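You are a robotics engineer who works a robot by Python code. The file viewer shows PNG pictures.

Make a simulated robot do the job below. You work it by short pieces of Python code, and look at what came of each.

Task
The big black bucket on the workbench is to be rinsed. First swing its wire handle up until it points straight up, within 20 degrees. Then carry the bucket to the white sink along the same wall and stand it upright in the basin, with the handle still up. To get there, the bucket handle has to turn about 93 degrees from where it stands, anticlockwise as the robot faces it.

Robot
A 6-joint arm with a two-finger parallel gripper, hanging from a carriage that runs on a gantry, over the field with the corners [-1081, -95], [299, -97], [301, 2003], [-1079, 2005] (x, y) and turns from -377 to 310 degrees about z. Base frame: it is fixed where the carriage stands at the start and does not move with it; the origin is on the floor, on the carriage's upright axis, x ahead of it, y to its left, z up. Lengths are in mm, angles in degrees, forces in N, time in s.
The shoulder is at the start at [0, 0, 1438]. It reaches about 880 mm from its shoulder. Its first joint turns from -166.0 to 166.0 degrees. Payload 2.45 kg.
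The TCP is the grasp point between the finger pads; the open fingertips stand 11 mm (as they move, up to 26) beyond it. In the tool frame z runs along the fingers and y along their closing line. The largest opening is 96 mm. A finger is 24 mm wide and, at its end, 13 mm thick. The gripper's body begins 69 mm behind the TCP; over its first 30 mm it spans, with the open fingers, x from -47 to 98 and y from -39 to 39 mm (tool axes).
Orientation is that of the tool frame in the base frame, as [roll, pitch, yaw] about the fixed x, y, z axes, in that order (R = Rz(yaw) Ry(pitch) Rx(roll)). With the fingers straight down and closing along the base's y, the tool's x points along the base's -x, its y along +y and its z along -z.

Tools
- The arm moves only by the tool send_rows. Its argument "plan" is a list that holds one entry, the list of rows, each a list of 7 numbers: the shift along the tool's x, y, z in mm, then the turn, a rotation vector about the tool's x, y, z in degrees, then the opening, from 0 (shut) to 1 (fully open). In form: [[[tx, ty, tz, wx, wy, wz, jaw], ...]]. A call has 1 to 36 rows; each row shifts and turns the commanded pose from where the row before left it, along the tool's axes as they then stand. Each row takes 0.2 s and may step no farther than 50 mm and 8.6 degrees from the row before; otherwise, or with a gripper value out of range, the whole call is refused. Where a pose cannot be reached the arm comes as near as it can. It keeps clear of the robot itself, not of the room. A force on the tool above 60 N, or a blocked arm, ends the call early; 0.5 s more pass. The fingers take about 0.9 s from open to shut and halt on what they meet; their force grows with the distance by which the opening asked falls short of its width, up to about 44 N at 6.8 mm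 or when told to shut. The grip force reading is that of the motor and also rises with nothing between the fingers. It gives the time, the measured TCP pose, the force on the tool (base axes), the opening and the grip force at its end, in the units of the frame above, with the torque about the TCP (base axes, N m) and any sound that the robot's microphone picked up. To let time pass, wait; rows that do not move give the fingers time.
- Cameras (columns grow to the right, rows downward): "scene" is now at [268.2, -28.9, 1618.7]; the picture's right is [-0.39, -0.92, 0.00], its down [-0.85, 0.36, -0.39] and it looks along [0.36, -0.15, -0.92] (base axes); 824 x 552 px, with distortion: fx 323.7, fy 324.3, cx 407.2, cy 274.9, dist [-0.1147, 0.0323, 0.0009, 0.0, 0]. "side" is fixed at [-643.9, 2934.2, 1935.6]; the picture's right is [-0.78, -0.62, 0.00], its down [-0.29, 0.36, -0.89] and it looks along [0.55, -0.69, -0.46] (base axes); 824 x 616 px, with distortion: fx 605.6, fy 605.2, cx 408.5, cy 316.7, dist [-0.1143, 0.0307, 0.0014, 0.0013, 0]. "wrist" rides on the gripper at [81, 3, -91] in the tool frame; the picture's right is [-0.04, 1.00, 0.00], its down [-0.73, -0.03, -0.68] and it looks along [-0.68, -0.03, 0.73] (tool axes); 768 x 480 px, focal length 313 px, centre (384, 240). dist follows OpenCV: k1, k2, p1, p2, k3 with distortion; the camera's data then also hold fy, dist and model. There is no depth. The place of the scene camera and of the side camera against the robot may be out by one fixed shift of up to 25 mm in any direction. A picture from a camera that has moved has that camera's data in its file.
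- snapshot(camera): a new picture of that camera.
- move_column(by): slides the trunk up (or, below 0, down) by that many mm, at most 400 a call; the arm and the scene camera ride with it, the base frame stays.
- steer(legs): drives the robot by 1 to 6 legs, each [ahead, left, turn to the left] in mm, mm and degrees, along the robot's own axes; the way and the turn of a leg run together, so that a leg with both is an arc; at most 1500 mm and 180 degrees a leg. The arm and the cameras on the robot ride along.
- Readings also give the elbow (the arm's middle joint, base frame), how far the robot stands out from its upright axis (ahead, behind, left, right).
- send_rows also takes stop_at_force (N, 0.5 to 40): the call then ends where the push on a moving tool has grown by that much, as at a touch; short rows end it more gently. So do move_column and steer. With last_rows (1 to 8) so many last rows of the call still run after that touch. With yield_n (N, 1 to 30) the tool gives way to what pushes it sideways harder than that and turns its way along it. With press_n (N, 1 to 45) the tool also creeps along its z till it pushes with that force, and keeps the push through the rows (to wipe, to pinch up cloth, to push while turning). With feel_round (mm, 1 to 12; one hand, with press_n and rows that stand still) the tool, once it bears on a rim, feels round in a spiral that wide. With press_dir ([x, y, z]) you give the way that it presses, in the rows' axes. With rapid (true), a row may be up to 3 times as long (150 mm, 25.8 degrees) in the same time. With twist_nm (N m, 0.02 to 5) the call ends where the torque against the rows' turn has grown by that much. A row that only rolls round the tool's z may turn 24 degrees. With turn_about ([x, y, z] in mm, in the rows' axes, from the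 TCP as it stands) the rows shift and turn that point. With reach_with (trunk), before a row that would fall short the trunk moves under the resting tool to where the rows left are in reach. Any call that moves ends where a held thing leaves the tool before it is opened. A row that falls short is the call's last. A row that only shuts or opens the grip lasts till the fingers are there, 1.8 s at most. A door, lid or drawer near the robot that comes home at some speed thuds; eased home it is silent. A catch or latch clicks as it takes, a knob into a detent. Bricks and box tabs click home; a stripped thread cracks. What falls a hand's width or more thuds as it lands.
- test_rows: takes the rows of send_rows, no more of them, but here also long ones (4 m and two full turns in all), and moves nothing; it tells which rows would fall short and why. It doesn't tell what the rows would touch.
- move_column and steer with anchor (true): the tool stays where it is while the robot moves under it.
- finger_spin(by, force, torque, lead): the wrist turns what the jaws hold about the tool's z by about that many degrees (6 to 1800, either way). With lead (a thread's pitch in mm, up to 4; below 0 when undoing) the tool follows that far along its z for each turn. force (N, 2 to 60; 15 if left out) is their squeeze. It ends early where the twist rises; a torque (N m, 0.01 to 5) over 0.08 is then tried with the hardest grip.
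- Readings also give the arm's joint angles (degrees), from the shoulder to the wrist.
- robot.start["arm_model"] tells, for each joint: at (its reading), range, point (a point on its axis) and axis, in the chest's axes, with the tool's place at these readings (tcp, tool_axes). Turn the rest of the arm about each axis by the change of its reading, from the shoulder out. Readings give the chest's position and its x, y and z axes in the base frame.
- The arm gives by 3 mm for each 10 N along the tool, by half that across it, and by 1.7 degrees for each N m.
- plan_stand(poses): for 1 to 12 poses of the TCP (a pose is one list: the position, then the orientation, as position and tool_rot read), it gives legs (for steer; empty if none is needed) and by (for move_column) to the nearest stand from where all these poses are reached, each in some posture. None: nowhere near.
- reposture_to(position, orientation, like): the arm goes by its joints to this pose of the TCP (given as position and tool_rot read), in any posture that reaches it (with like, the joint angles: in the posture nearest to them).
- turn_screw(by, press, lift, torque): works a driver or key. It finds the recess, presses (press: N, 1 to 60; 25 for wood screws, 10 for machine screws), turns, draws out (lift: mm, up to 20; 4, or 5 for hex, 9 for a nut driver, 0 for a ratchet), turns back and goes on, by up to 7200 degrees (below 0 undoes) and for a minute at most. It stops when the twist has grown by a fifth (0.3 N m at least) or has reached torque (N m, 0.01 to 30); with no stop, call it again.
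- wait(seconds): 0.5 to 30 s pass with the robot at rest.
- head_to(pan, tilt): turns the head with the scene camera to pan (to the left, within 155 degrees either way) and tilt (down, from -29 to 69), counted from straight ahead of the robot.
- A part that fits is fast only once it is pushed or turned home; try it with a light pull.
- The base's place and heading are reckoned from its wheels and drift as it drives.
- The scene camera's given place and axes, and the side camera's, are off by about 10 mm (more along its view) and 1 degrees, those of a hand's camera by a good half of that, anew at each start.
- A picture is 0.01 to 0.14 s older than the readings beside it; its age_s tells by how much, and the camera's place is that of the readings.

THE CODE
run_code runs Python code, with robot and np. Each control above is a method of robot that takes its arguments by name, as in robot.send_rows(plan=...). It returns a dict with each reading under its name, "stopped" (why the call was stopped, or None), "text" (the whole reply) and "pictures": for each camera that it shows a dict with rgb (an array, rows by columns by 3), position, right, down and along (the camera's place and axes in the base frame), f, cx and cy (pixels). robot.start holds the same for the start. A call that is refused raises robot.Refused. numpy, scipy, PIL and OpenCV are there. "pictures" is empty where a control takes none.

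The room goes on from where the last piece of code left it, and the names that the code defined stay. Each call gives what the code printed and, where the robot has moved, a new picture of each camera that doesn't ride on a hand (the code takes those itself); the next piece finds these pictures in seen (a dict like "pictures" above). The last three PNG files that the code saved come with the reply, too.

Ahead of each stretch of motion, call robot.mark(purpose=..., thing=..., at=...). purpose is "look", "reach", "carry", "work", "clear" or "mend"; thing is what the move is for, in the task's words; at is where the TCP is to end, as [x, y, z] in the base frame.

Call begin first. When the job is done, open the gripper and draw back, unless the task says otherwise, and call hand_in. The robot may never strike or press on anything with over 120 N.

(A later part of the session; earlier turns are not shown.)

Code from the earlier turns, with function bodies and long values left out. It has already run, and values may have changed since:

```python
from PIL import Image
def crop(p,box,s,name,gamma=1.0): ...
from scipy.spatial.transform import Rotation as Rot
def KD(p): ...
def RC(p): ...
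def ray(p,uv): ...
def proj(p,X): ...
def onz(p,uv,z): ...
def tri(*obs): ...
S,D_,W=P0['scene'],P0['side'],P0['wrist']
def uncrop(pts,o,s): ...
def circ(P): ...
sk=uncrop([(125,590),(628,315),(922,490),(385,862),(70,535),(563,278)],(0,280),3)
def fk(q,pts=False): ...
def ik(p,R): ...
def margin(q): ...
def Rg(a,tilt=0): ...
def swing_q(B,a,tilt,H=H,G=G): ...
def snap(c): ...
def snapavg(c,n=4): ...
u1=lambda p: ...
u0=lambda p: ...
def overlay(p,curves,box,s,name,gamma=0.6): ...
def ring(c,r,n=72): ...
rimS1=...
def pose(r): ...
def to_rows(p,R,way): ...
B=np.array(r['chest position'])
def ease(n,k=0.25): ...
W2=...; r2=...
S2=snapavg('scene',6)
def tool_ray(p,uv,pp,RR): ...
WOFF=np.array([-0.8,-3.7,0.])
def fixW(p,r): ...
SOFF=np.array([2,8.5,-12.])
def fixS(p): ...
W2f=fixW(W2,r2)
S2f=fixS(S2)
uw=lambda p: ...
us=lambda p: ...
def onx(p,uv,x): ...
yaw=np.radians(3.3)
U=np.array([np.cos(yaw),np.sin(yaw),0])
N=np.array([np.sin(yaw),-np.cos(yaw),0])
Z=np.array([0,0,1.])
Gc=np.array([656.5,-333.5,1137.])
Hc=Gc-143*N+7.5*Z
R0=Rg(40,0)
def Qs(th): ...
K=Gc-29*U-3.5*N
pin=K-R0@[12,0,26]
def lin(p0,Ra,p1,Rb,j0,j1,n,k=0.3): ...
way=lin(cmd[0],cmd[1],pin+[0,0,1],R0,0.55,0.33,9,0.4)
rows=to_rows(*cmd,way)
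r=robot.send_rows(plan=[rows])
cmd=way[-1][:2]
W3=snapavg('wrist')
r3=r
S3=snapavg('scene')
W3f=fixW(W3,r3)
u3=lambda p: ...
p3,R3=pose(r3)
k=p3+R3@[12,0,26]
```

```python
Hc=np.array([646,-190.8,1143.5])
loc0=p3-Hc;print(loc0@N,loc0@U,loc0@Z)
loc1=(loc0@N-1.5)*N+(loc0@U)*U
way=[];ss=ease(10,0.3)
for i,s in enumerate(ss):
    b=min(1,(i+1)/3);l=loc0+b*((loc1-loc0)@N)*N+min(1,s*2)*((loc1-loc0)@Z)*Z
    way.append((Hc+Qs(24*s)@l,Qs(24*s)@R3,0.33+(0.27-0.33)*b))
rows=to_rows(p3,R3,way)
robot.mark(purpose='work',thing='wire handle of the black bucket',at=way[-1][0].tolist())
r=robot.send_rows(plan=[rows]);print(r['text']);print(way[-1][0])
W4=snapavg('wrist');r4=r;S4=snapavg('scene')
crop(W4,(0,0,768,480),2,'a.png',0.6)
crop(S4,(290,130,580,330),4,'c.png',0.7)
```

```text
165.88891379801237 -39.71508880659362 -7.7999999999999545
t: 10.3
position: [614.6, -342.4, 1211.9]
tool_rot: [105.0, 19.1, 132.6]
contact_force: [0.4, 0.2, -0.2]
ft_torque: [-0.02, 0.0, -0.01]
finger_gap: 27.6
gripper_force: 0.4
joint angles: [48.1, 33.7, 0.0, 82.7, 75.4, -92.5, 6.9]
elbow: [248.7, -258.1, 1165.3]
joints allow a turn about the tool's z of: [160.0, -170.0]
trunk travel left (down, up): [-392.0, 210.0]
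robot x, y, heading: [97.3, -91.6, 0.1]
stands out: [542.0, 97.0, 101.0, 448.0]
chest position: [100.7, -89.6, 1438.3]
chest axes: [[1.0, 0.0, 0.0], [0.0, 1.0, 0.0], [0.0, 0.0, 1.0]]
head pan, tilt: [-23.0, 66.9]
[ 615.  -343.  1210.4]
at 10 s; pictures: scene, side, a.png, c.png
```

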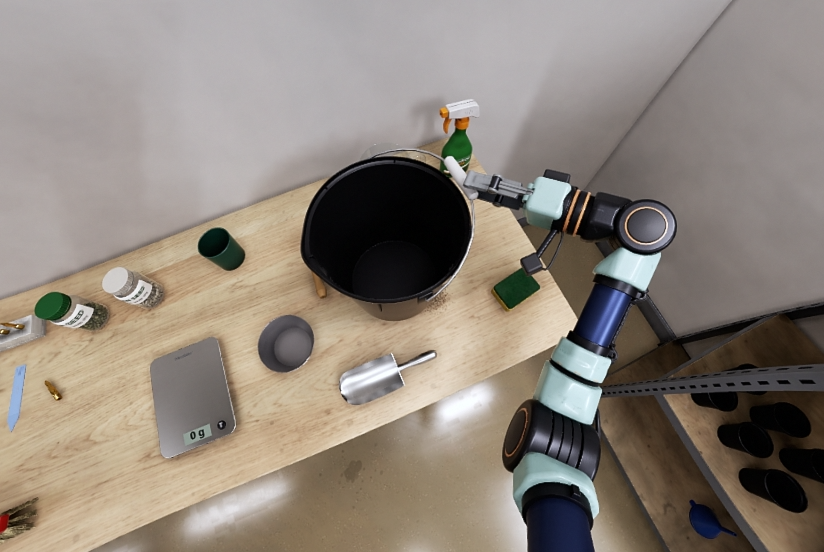

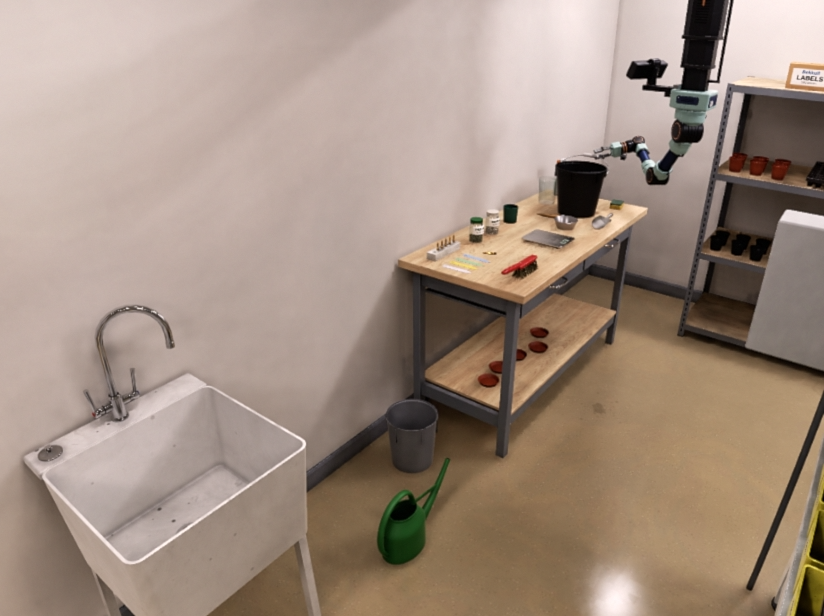

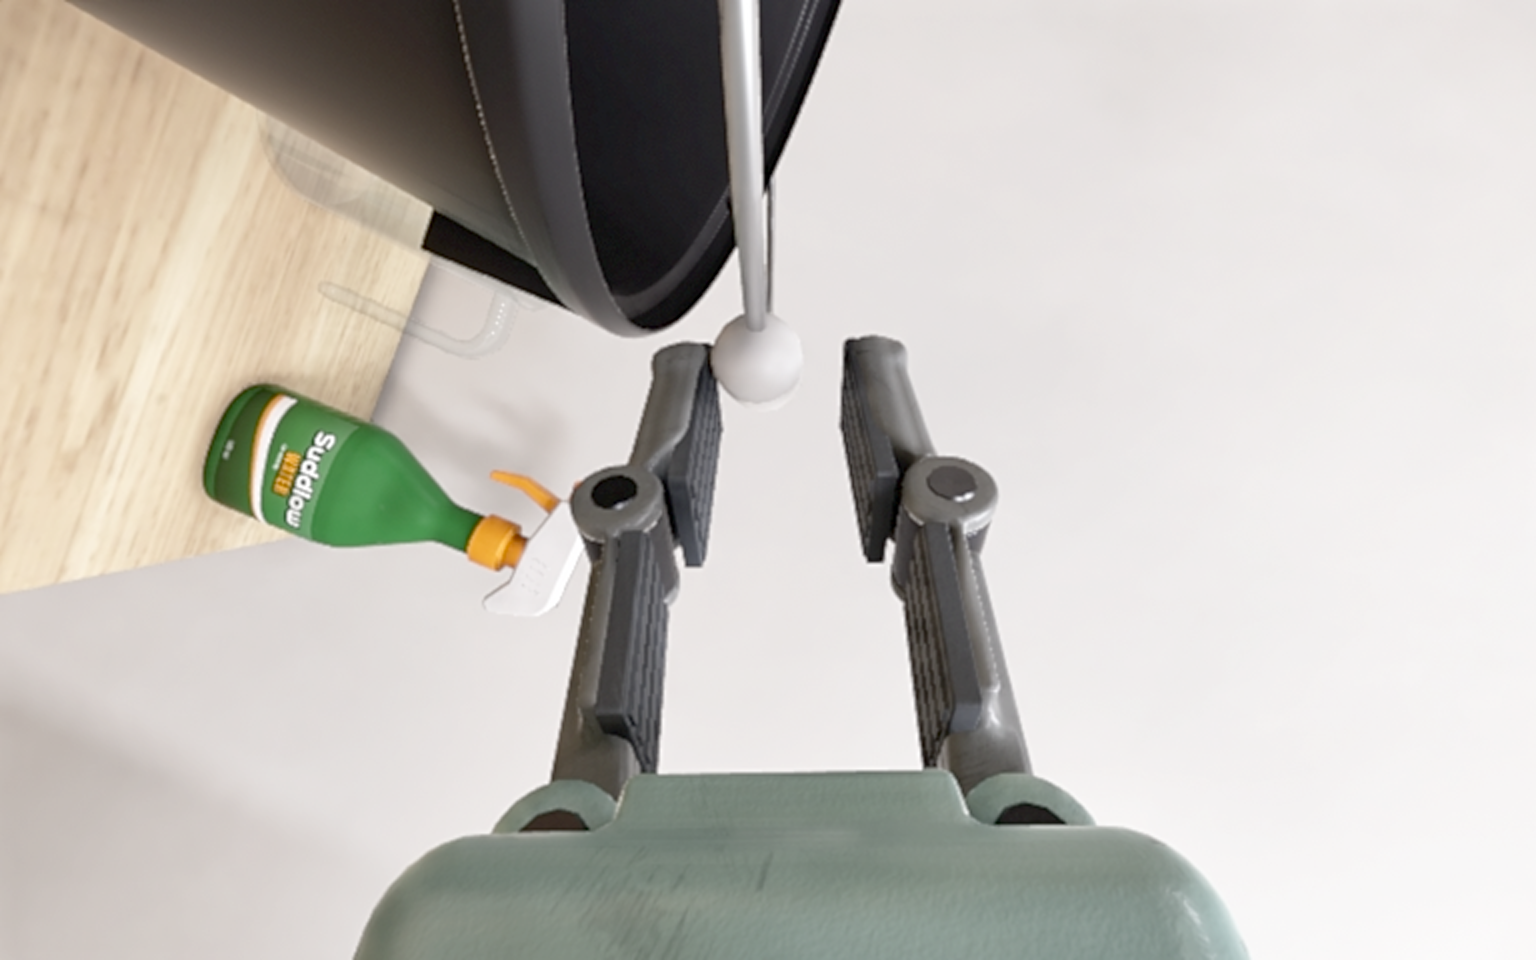

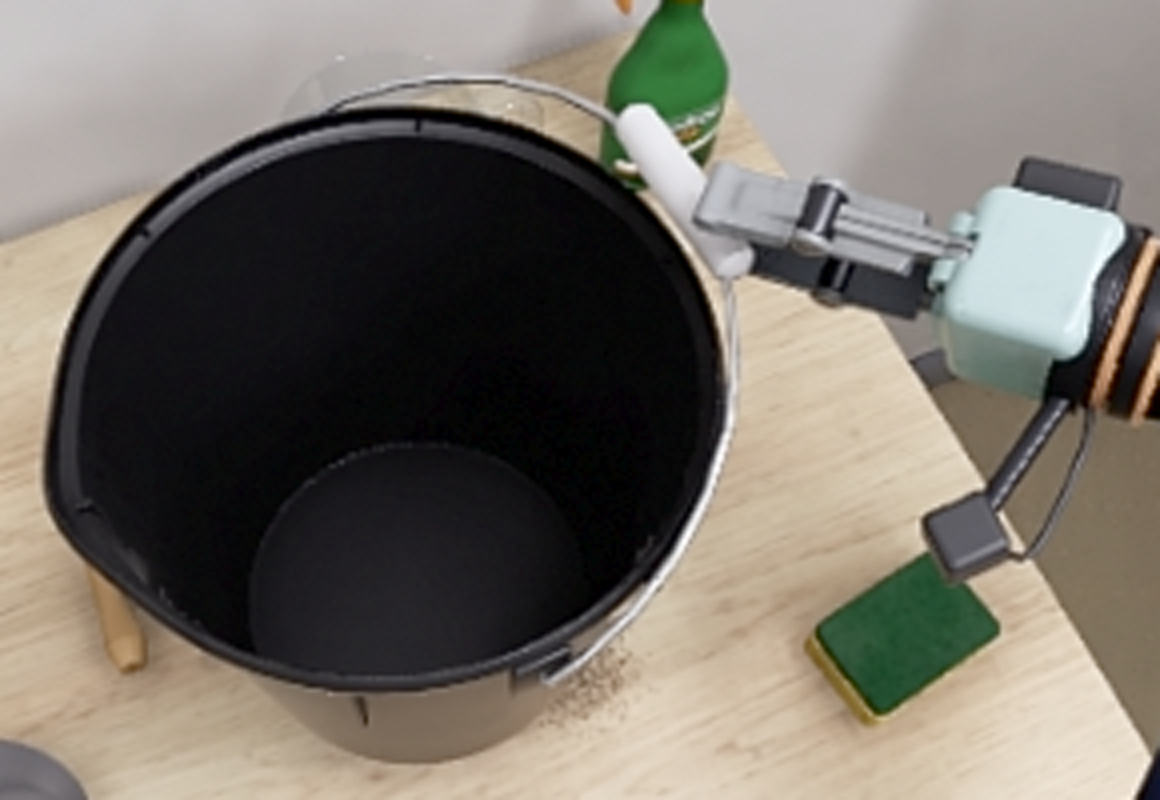

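```python
p4,R4=pose(r4);S4f=fixS(S4);W4f=fixW(W4,r4);u4=lambda p:uncrop([p],(290,130),4)[0]
X=p4+R4@[11.5,13.8,26];print('check',X,onz(S4f,u4((695,220)),X[2]))
zg=(Hc+Qs(22.5)@(144*N))[2];print(zg)
a=onz(S4f,u4((632,118)),zg);b=onz(S4f,u4((736,262)),zg);print(a,b,(a+b)/2,((a+b)/2-Hc)@U,np.degrees(np.arctan2(*(a-b)[[1,0]])))
print(tri((S4f,u4((736,262))),(W4f,(378.5,178))))
print('pivot',onz(S4f,u4((547,679)),1143))
lf=144.5*N+2*U-4*R3[:,2]
for th in [90]:
    q=ik(Hc+Qs(th)@lf-B,Qs(th)@R3);print(Hc+Qs(th)@lf,q,margin(q))
crop(S4,(425,140,500,210),12,'c.png',1.2)
```

```text
check [ 626.9 -313.4 1214.4] [ 628.2 -312.  1214.4]
1198.6064142605728
[ 695.7 -320.5 1198.6] [ 614.3 -325.5 1198.6] [ 655.  -323.  1198.6] 1.3475811386207723 3.562016563882615
(array([ 613.8, -325.5, 1199.8]), [0.5, 0.5])
pivot [ 504.3 -198.3 1143. ]
[ 644.8 -190.9 1290.4] [  17.    33.     0.   122.4   16.6 -103.2   -8.9] 11.80486223008667
at 10 s; pictures: c.png
```

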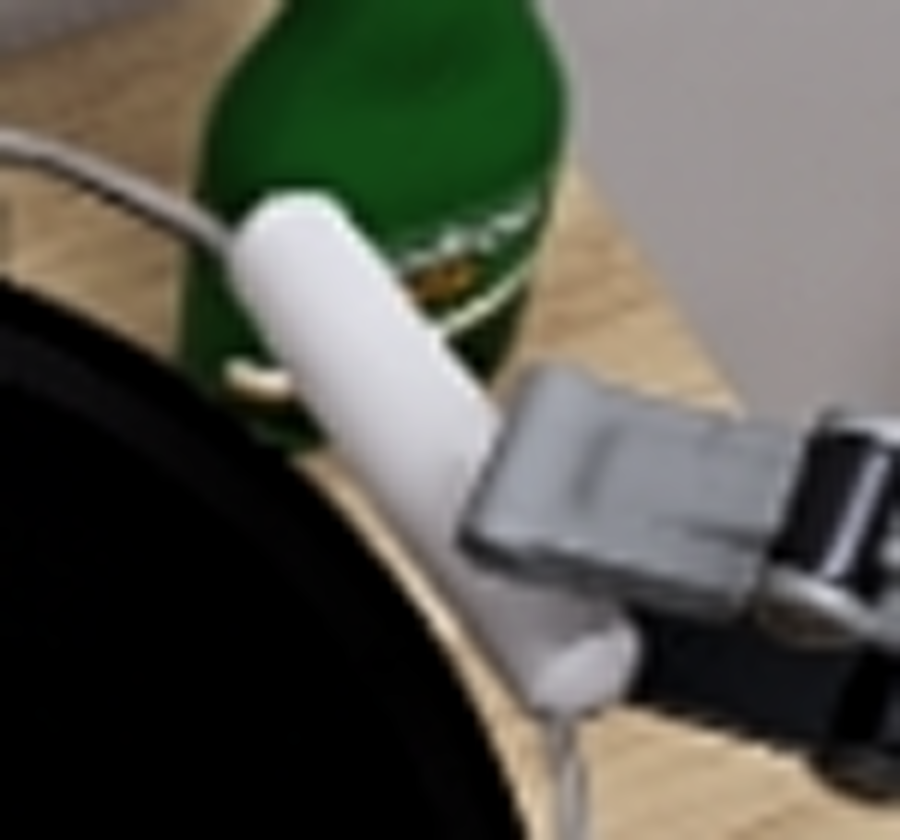

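```python
l4=Qs(24).T@(p4-Hc);Rl=Qs(24).T@R4
lf=144.5*N+1*U-4*R3[:,2]
way=[]
for s in ease(17,0.22):
    th=24+66*s;b=np.clip((th-27)/(68-27),0,1);b=b*b*(3-2*b)
    way.append((Hc+Qs(th)@(l4+b*(lf-l4)),Qs(th)@Rl,0.27))
way.append((way[-1][0],way[-1][1],0.27));way.append((way[-1][0],way[-1][1],0.0))
rows=to_rows(p4,R4,way)
t=robot.test_rows(plan=[rows])['text'];print(t)
if 'every row' in t:
    robot.mark(purpose='work',thing='wire handle of the black bucket',at=way[-1][0].tolist())
    r=robot.send_rows(plan=[rows]);print(r['text']);print(way[-1][0])
    W5=snapavg('wrist');r5=r;S5=snapavg('scene');D5=snapavg('side')
    crop(W5,(0,0,768,480),2,'a.png',0.6)
    crop(D5,(500,50,740,250),5,'c.png',0.7)
```

```text
every row is in reach
t: 14.7
position: [643.8, -192.1, 1291.1]
tool_rot: [179.9, 53.1, -176.6]
contact_force: [-0.1, -0.2, 0.8]
mean force: [0.08, -0.18, 0.23]
ft_torque: [0.01, 0.01, 0.19]
finger_gap: 19.4
gripper_force: 43.8
joint angles: [17.2, 33.2, 0.0, 122.4, 16.9, -103.6, -8.6]
elbow: [311.5, -156.4, 1163.0]
joints allow a turn about the tool's z of: [180.0, -160.0]
trunk travel left (down, up): [-392.0, 210.0]
robot x, y, heading: [97.3, -91.6, 0.1]
stands out: [573.0, 94.0, 101.0, 156.0]
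chest position: [100.8, -89.7, 1438.3]
chest axes: [[1.0, 0.0, 0.0], [0.0, 1.0, 0.0], [0.0, 0.0, 1.0]]
head pan, tilt: [-23.0, 66.9]
[ 643.8 -190.9 1290.4]
at 15 s; pictures: scene, side, a.png, c.png
```

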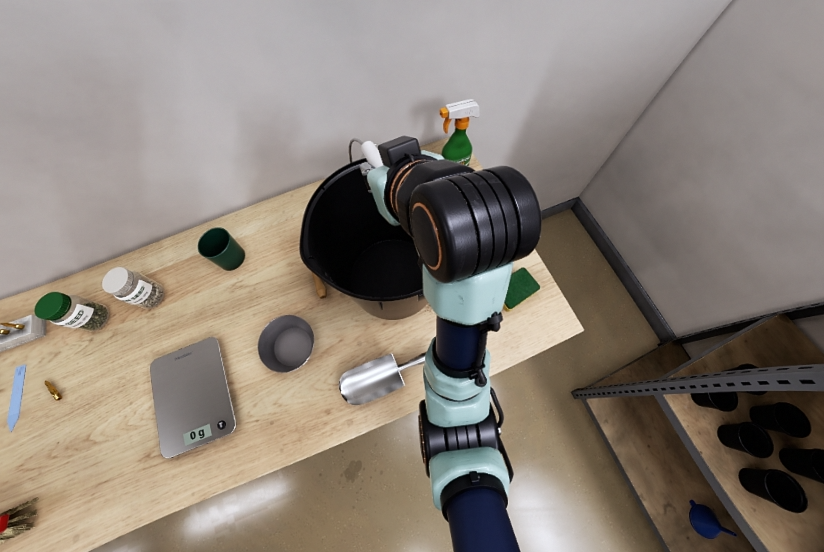

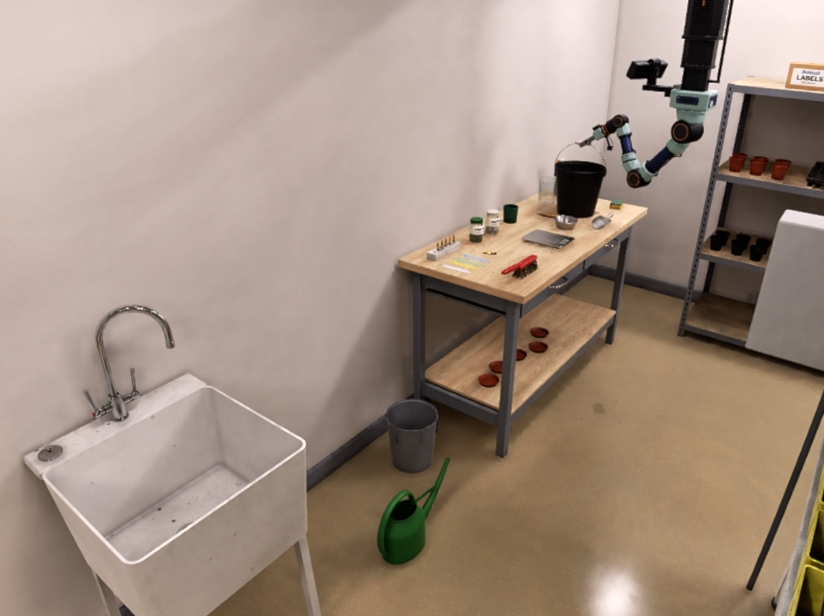

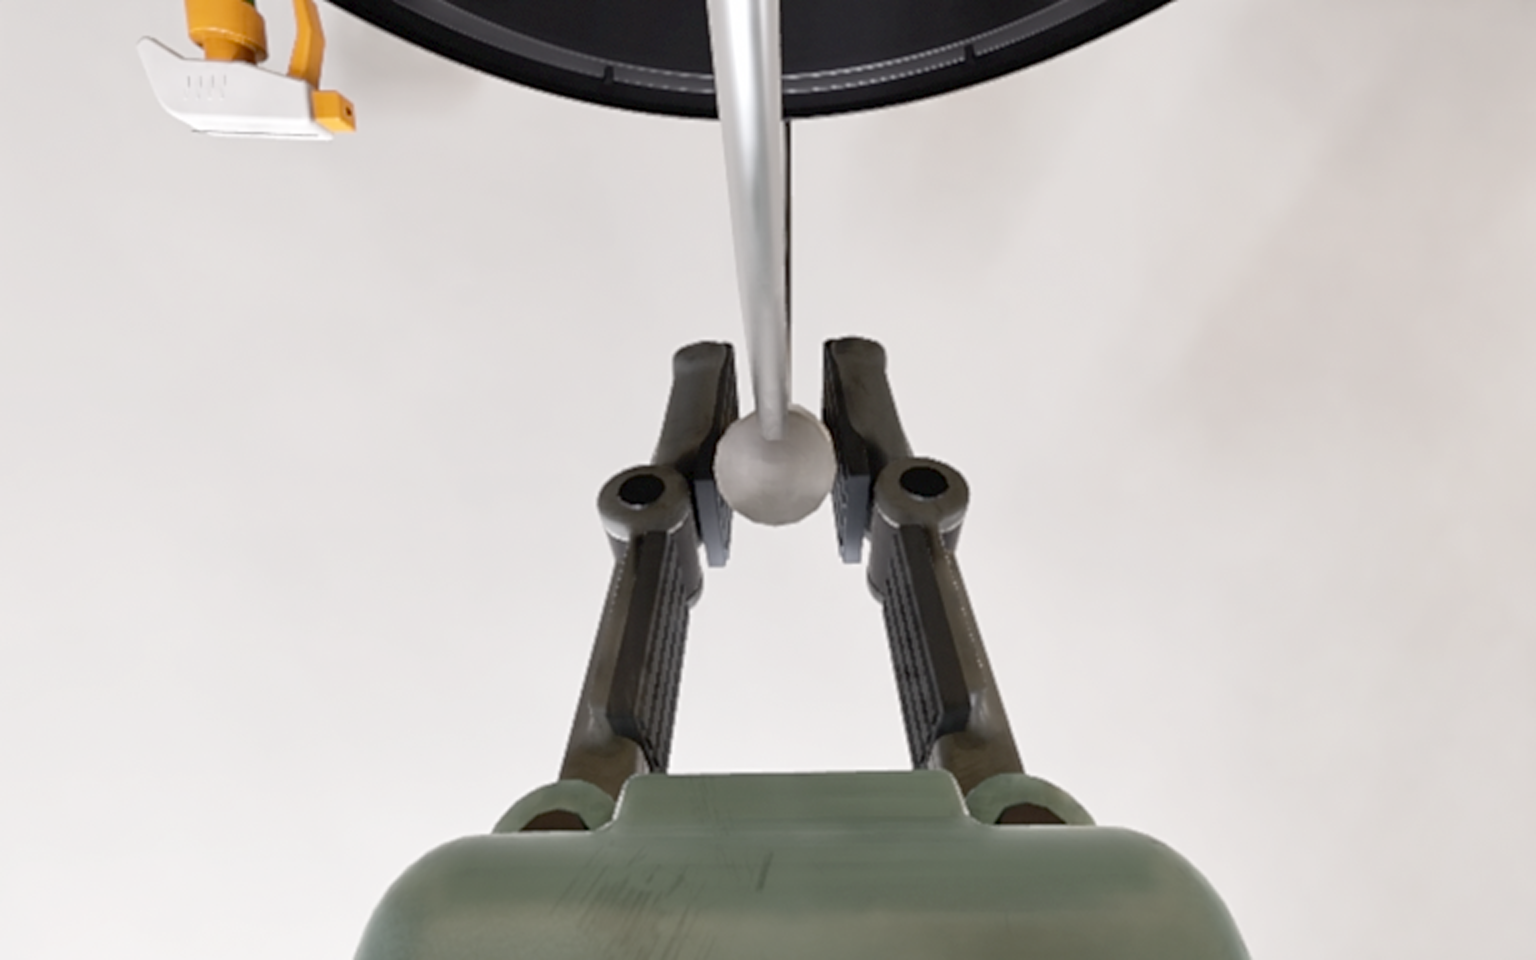

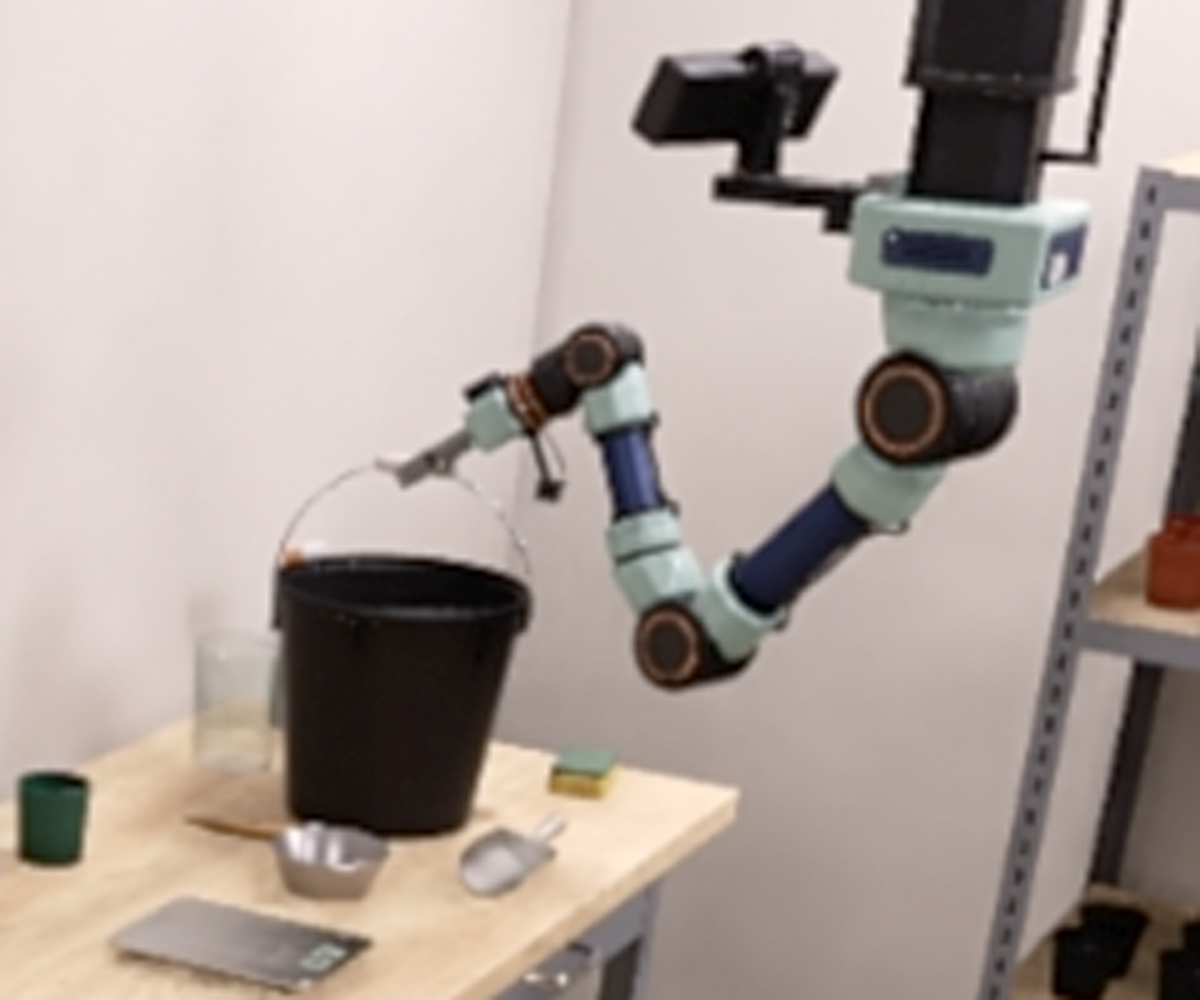

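```python
p5,R5=pose(r5)
robot.mark(purpose='carry',thing='black bucket',at=(p5+[0,0,125]).tolist())
r=robot.move_column(by=125);print(r['text']);r6=r
W6=snapavg('wrist');D6=snapavg('side');S6=snapavg('scene')
Image.fromarray(W6['rgb']).save('a.png')
crop(D6,(500,30,740,250),4,'c.png',0.7)
p6,R6=pose(r6)
print(proj(D6,p6),proj(D5,p5),uncrop([(418,467)],(500,50),5))
for z in [830,850]:
    c=[onz(D_,u,z) for u in sk];print(z,c)
    xb=c[1][0]-15
    print(' floor',onx(D_,uncrop([(660,552)],(0,280),3)[0],xb),onx(D_,uncrop([(325,778)],(0,280),3)[0],xb-10))
    tb=onz(D_,uncrop([(360,408)],(0,280),3)[0],z);print(' tap base',tb)
    for u in [(512,203),(400,78),(500,130)]:
        o,d=ray(D_,uncrop([u],(0,280),3)[0]);print(' tap',o+d*(tb[1]-o[1])/d[1])
```

```text
t: 16.8
position: [643.0, -192.1, 1415.1]
tool_rot: [179.9, 53.1, -176.7]
contact_force: [-0.3, -0.9, -3.9]
ft_torque: [-0.02, 0.03, 0.02]
finger_gap: 19.4
gripper_force: 43.6
joint angles: [17.0, 33.0, 0.0, 122.3, 16.5, -103.4, -8.5]
elbow: [311.3, -155.5, 1286.4]
trunk travel left (down, up): [-517.0, 85.0]
robot x, y, heading: [97.3, -91.6, 0.1]
stands out: [573.0, 94.0, 102.0, 155.0]
chest position: [99.7, -88.9, 1563.5]
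chest axes: [[1.0, 0.0, -0.0002], [0.0, 1.0, 0.0], [0.0002, 0.0, 1.0]]
head pan, tilt: [-23.0, 66.9]
[[587.2 117.9]] [[584.3 141.4]] [[583.2 143. ]]
830 [array([ 868.4, 2630.7,  830. ]), array([ 881.5, 2067.6,  830. ]), array([ 414. , 2066.1,  830. ]), array([ 408. , 2628.3,  830. ]), array([ 987.1, 2633.9,  830. ]), array([1002.9, 2070.7,  830. ])]
 floor [ 866.5 2094.2  518.6] [ 856.5 2525.7  510.8]
 tap base [ 955.5 2347.7  830. ]
 tap [ 531.1 2347.7 1230.6]
 tap [ 678.1 2347.7 1293.5]
 tap [ 525.8 2347.7 1296.7]
850 [array([ 841. , 2636.2,  850. ]), array([ 853.9, 2083.2,  850. ]), array([ 394.9, 2081.8,  850. ]), array([ 389. , 2633.8,  850. ]), array([ 957.6, 2639.4,  850. ]), array([ 973.1, 2086.3,  850. ])]
 floor [ 838.9 2109.5  544.5] [ 828.9 2533.2  537. ]
 tap base [ 926.5 2358.3  850. ]
 tap [ 509.8 2358.3 1243.4]
 tap [ 654.2 2358.3 1305.1]
 tap [ 504.6 2358.3 1308.3]
at 17 s; pictures: scene, side, a.png, c.png
```

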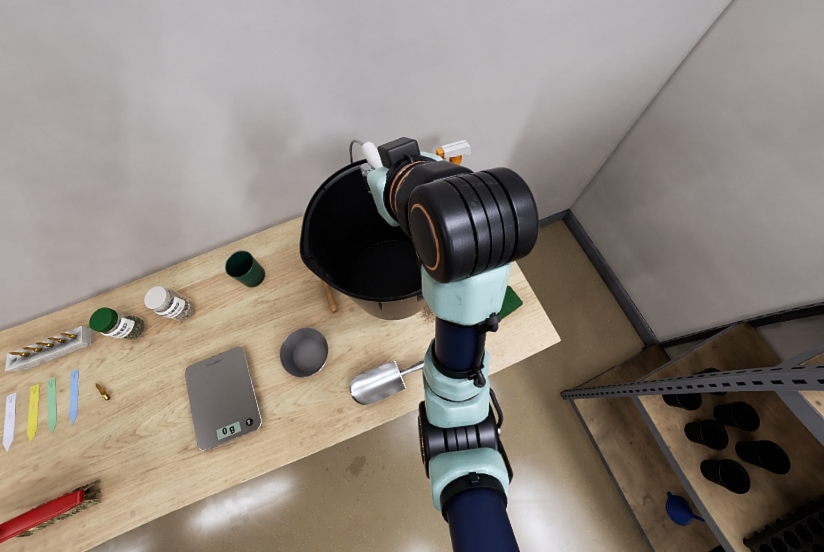

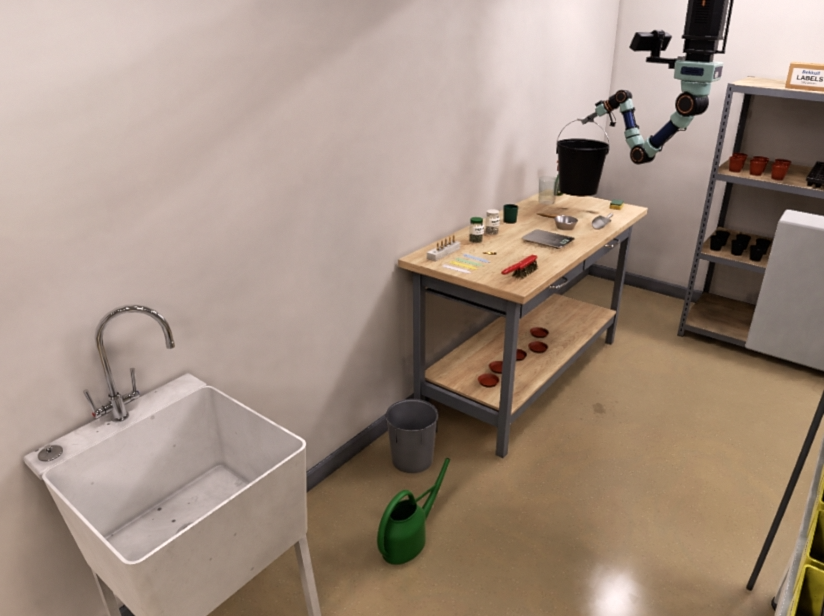

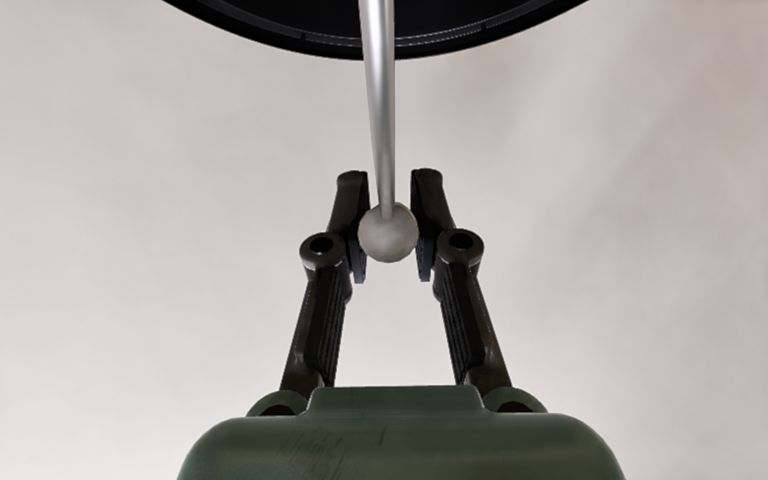

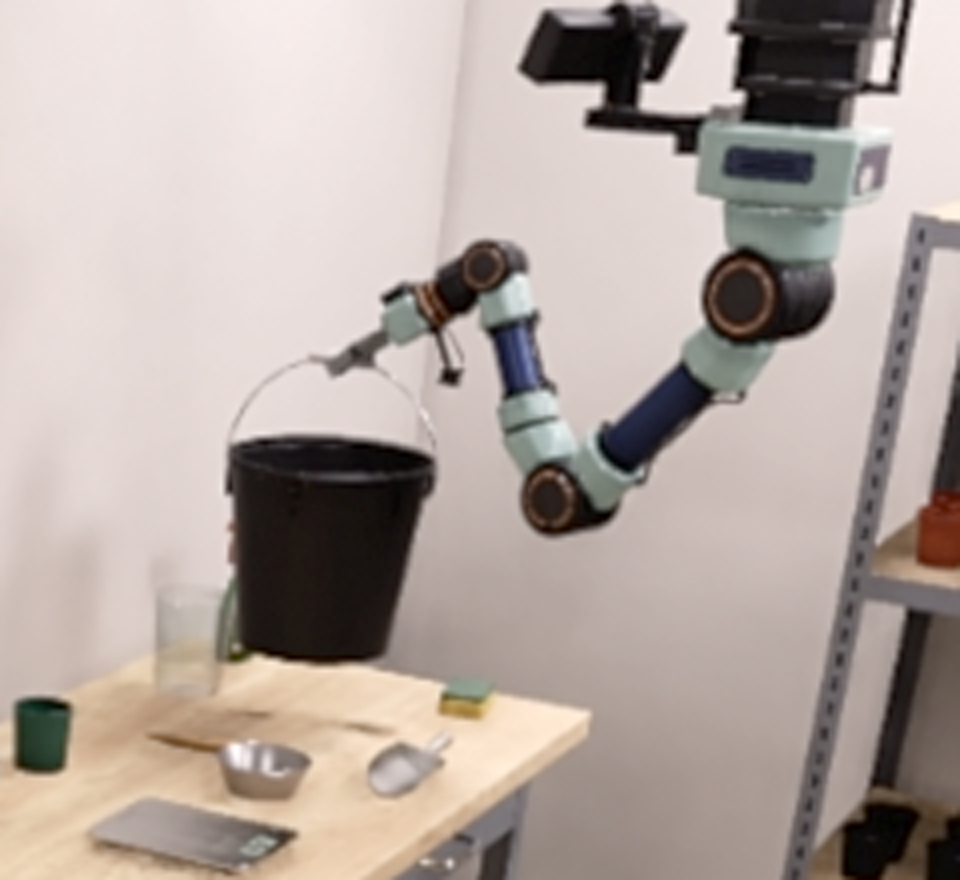

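```python
robot.mark(purpose='carry',thing='black bucket to the white sink',at=(p6+[0,2080,0]).tolist())
r=robot.steer(legs=[[0,1400,0],[0,680,0]]);print(r['text']);r7=r
W7=snapavg('wrist');D7=snapavg('side');S7=snapavg('scene')
Image.fromarray(W7['rgb']).save('a.png')
crop(S7,(0,130,420,520),3,'c.png',1.0)
```

```text
t: 27.3
position: [623.2, 1908.7, 1416.2]
tool_rot: [180.0, 53.3, -175.9]
contact_force: [0.4, 1.0, -4.6]
ft_torque: [-0.01, -0.01, 0.06]
finger_gap: 19.4
gripper_force: 44.3
joint angles: [17.0, 33.1, 0.0, 122.4, 16.5, -103.5, -8.5]
elbow: [291.3, 1938.4, 1286.5]
trunk travel left (down, up): [-518.0, 84.0]
robot x, y, heading: [76.9, 2002.6, 1.1]
stands out: [573.0, 94.0, 101.0, 155.0]
chest position: [77.3, 2002.8, 1564.4]
chest axes: [[0.9999, 0.0159, -0.0003], [-0.0159, 0.9999, 0.0], [0.0003, 0.0, 1.0]]
head pan, tilt: [-23.0, 66.9]
at 27 s; pictures: scene, side, a.png, c.png
```

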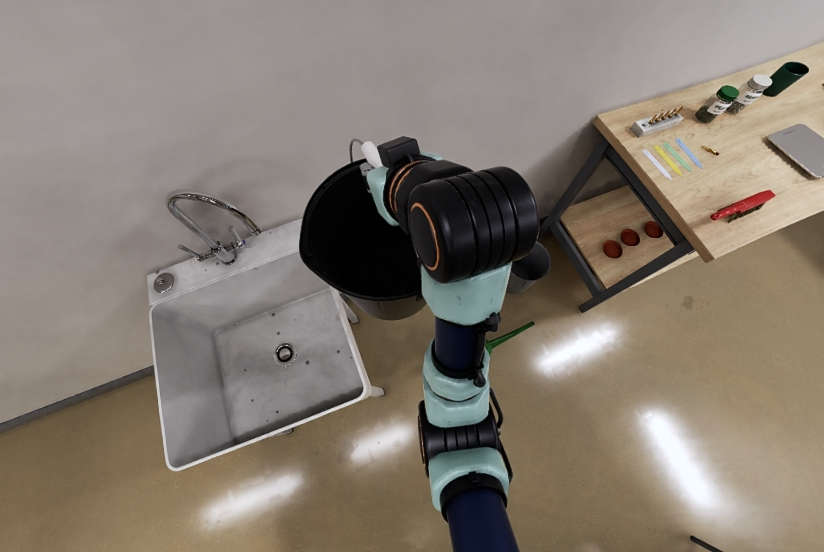

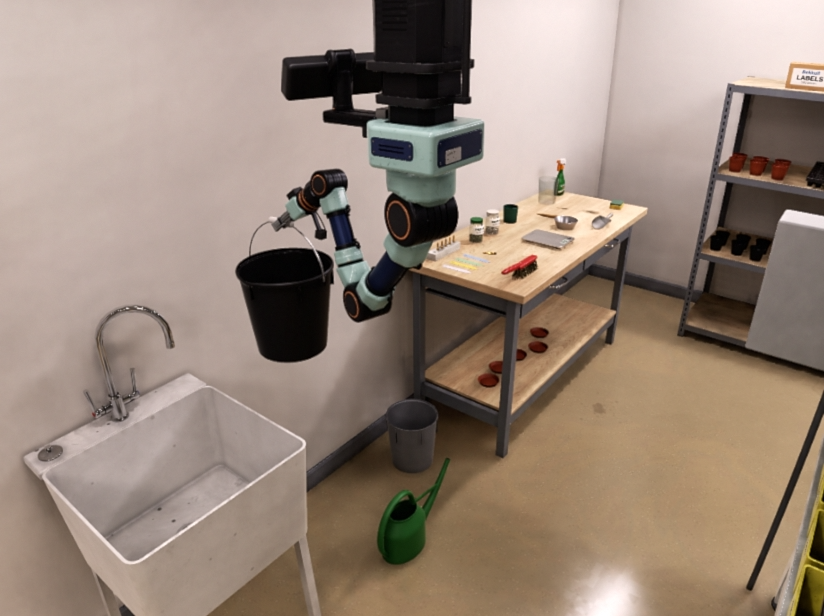

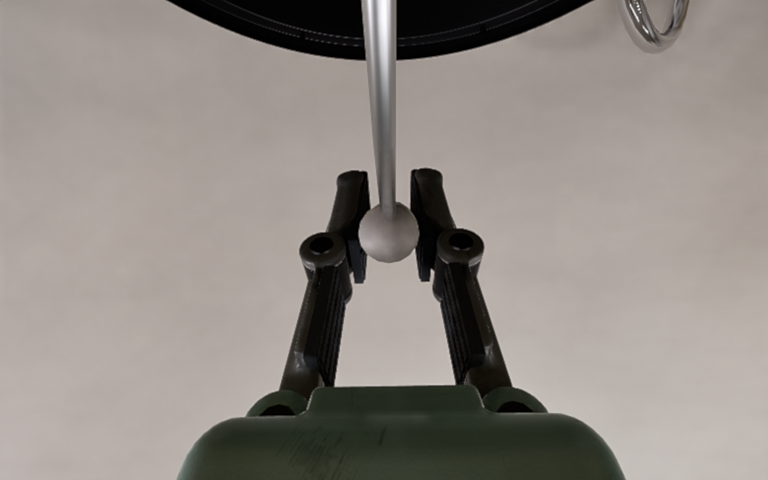

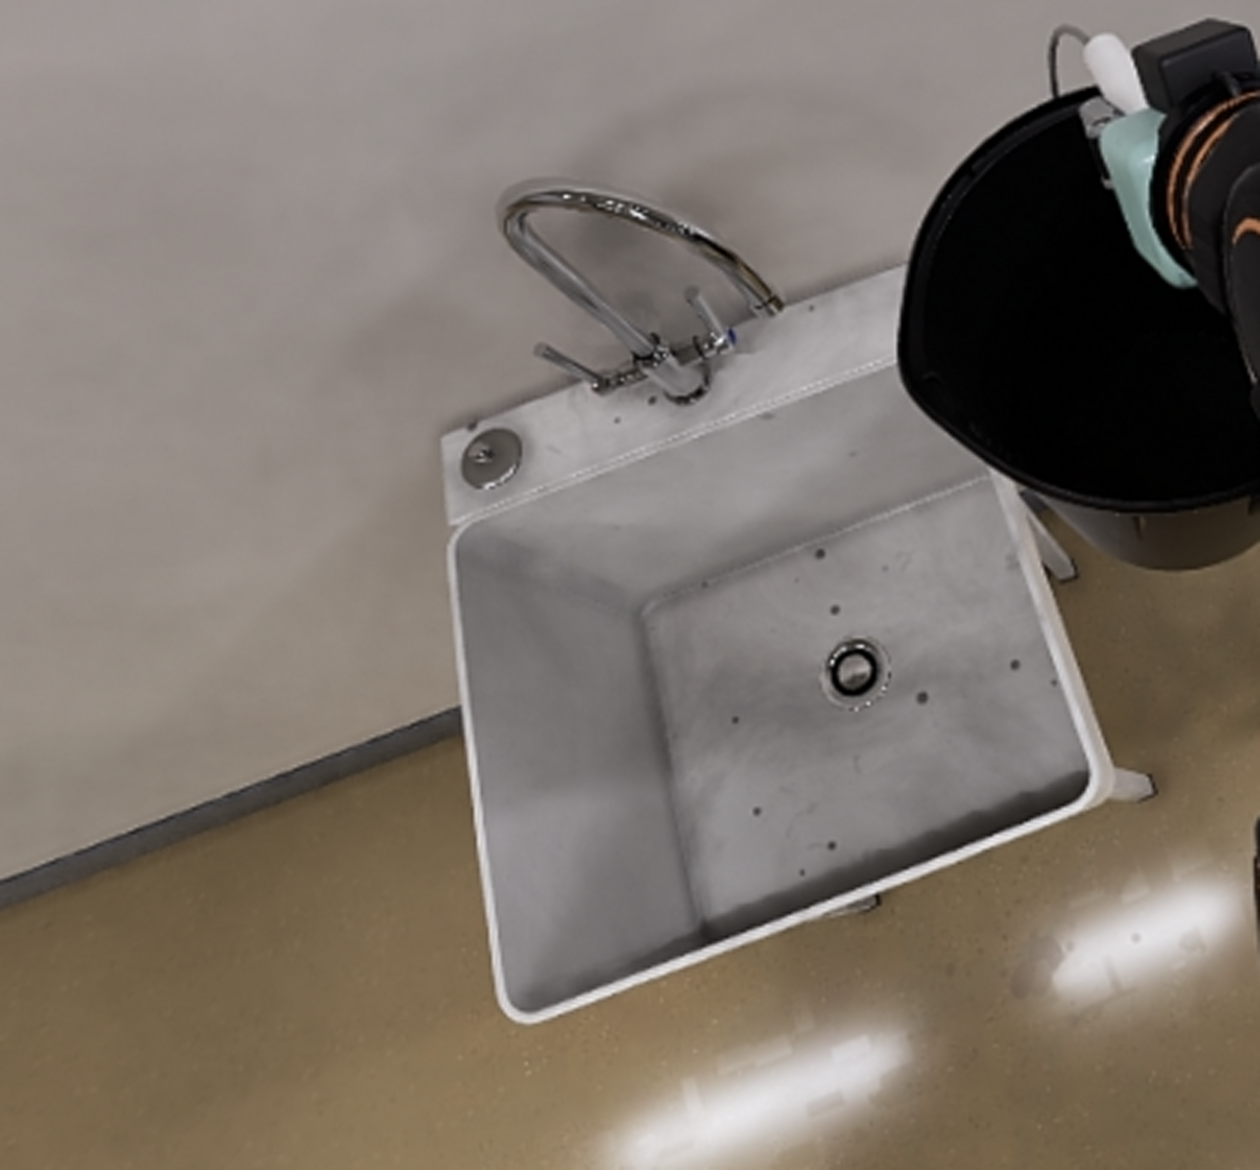

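```python
p7,R7=pose(r7);S7f=fixS(S7);u7=lambda p:uncrop([p],(0,130),3)[0];ud=lambda p:uncrop([p],(0,280),3)[0]
print('tcp in side',proj(D7,p7),'elbow',proj(D7,r7['elbow']))
pairs={'back-left':((448,528),(125,590)),'front-left':((508,1022),(385,855)),'front-right':((1102,798),(920,490)),'deck':((441,436),(70,535)),'plug':((483,456),(147,505)),'spot1':((820,553),(478,687)),'spot2':((835,609),(520,722)),'spot3':((706,583),(338,766)),'spout':((773,308),(512,200)),'lever L':((540,349),(257,333)),'lever R':((692,293),(397,268)),'deckspot':((652,400),(326,430))}
for k,(a,b) in pairs.items(): print(k,tri((S7f,u7(a)),(D_,ud(b))))
for z in [490,510,530]: print('drain',onz(S7f,u7((856,672)),z),onz(S7f,u7((648,610)),z),onz(S7f,u7((705,935)),z))
overlay(D7,[[p7],ring(p7+[3,0,-130],138),ring(p7+[3,0,-396],102)],(200,150,400,380),4,'a.png',0.8)
```

```text
tcp in side [[280.3 215.2]] elbow [[363.7 293.5]]
back-left (array([ 911.5, 2628.5,  811.3]), [11.6, 11.6])
front-left (array([ 427.8, 2623.3,  819.3]), [3.2, 3.2])
front-right (array([ 420.3, 2068.7,  828.6]), [4.2, 4.2])
deck (array([1027.2, 2631.1,  812.4]), [8.8, 8.8])
plug (array([ 966.6, 2569.3,  840.9]), [5.8, 5.8])
spot1 (array([ 874.5, 2347.4,  495.6]), [9.0, 9.0])
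spot2 (array([ 792.7, 2346.3,  496.4]), [8.4, 8.4])
spot3 (array([ 892.8, 2506.5,  491.6]), [9.5, 9.5])
spout (array([ 871.6, 2181.5, 1034.8]), [5.4, 5.4])
lever L (array([ 970.6, 2423.9,  962.2]), [8.0, 8.0])
lever R (array([ 972.5, 2272.3,  961. ]), [8.4, 8.4])
deckspot (array([ 968.7, 2387.9,  824.1]), [7.9, 7.9])
drain [ 711.3 2348.4  490. ] [ 894.6 2598.8  490. ] [ 471.7 2605.5  490. ]
drain [ 705.5 2342.5  510. ] [ 885.8 2588.9  510. ] [ 469.8 2595.5  510. ]
drain [ 699.6 2336.7  530. ] [ 877.  2579.1  530. ] [ 467.8 2585.5  530. ]
at 27 s; pictures: a.png
```

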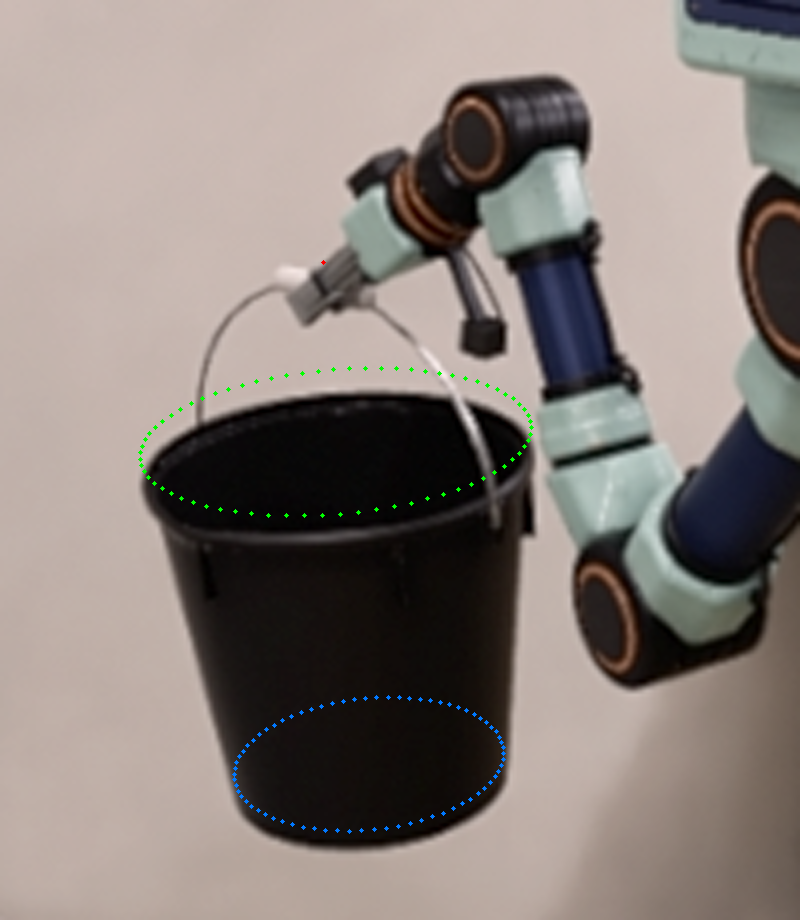

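```python
Df=dict(D_);Df['position']=np.array(D_['position'])-16*np.array(D_['down'])
for k,(a,b) in pairs.items(): print(k,tri((S7f,u7(a)),(Df,ud(b))))
B7=np.array(r7['chest position']);RB=np.array(r7['chest axes']).T
tgt=np.array([640,2338,1060.])
Pb=[p7,np.array([625,2290,1416.]),np.array([640,2338,1420.]),tgt]
tt=np.linspace(0,1,400)[:,None];cur=(1-tt)**3*Pb[0]+3*tt*(1-tt)**2*Pb[1]+3*tt**2*(1-tt)*Pb[2]+tt**3*Pb[3]
L=np.r_[0,np.cumsum(np.linalg.norm(np.diff(cur,axis=0),axis=1))];print(L[-1])
way=[]
for s in ease(28,0.25):
    p=np.array([np.interp(s*L[-1],L,cur[:,i]) for i in range(3)])
    way.append((p,Rot.from_euler('z',12*(p[1]-p7[1])/(tgt[1]-p7[1]),degrees=True).as_matrix()@R7,0.0))
for p,R,j in way[::2]+way[-1:]:
    q=ik(RB.T@(p-B7),RB.T@R);print(p,q,round(margin(q)),RB@fk(q,True)[2]+B7)
rows=to_rows(p7,R7,way)
print(robot.test_rows(plan=[rows])['text'])
```

```text
back-left (array([ 906.6, 2621.9,  827.1]), [6.7, 6.7])
front-left (array([ 428.7, 2616.1,  833.7]), [0.0, 0.0])
front-right (array([ 419. , 2067.1,  848.5]), [3.7, 3.7])
deck (array([1020.9, 2624.6,  828.3]), [3.6, 3.6])
plug (array([ 960.5, 2563.1,  857. ]), [0.8, 0.8])
spot1 (array([ 868. , 2343.3,  517. ]), [5.9, 5.9])
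spot2 (array([ 787.3, 2342.1,  517.5]), [5.6, 5.6])
spot3 (array([ 887.3, 2500.9,  511.4]), [5.9, 5.9])
spout (array([ 862.3, 2179.2, 1053.1]), [1.1, 1.1])
lever L (array([ 963.2, 2418.8,  978.3]), [2.9, 2.9])
lever R (array([ 963.2, 2269. ,  978.9]), [3.7, 3.7])
deckspot (array([ 960.9, 2383.2,  842.1]), [3.4, 3.4])
696.8317381643064
[ 623.2 1911.1 1416.2] [  16.8   33.     0.   122.4   16.4 -103.3   -8.4] 12 [ 292.4 1941.8 1287.5]
[ 623.3 1930.  1416.2] [  14.2   32.7    0.   123.2   14.8 -103.5   -7.5] 11 [ 293.1 1951.8 1286.1]
[ 623.6 1968.  1416.1] [   9.    32.2    0.   124.5   11.4 -103.9   -5.6] 11 [ 294.3 1971.9 1284. ]
[ 624.3 2024.8 1415.8] [   1.    31.9    0.   125.     6.1 -103.7   -3. ] 11 [ 295.2 2002.5 1283. ]
[ 625.4 2091.2 1414. ] [  -8.2   32.2    0.   123.6    0.1 -102.5   -0. ] 13 [ 294.  2037.7 1284.3]
[ 627.2 2157.3 1408.9] [-16.9  33.    0.  119.9  -5.5 -99.7   3.1] 15 [ 290.  2071.1 1287.4]
[ 629.8 2222.1 1395.3] [-24.4  33.7   0.  114.1 -10.  -95.    6.7] 20 [ 282.1 2100.  1290.1]
[ 633.2 2279.  1362.4] [-30.2  33.    0.  106.5 -13.3 -87.5  10.7] 28 [ 268.4 2118.3 1287.3]
[ 636.3 2313.7 1306.5] [-33.3  30.2   0.   98.7 -15.3 -77.5  14.9] 37 [ 250.3 2120.6 1276.6]
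[ 638.3 2329.  1242.1] [-34.5  26.9   0.   90.8 -17.  -67.   18.8] 48 [ 234.3 2114.7 1265.3]
[ 639.4 2335.3 1176.1] [-35.   24.7   0.   81.6 -19.2 -56.2  23.1] 59 [ 224.  2109.2 1258.2]
[ 639.9 2337.5 1119.3] [-35.2  24.3   0.   71.7 -22.2 -46.5  27.9] 68 [ 221.7 2108.1 1256.6]
[ 640.  2337.9 1081.3] [-35.2  25.    0.   63.4 -25.5 -39.6  32.4] 61 [ 224.6 2110.3 1258.8]
[ 640.  2338.  1062.4] [-35.2  25.7   0.   58.6 -27.8 -36.   35.4] 57 [ 227.8 2112.7 1261.2]
[ 640. 2338. 1060.] [-35.2  25.8   0.   58.  -28.2 -35.5  35.8] 56 [ 228.3 2113.1 1261.6]
every row is in reach
at 27 s; pictures: scene, side
```

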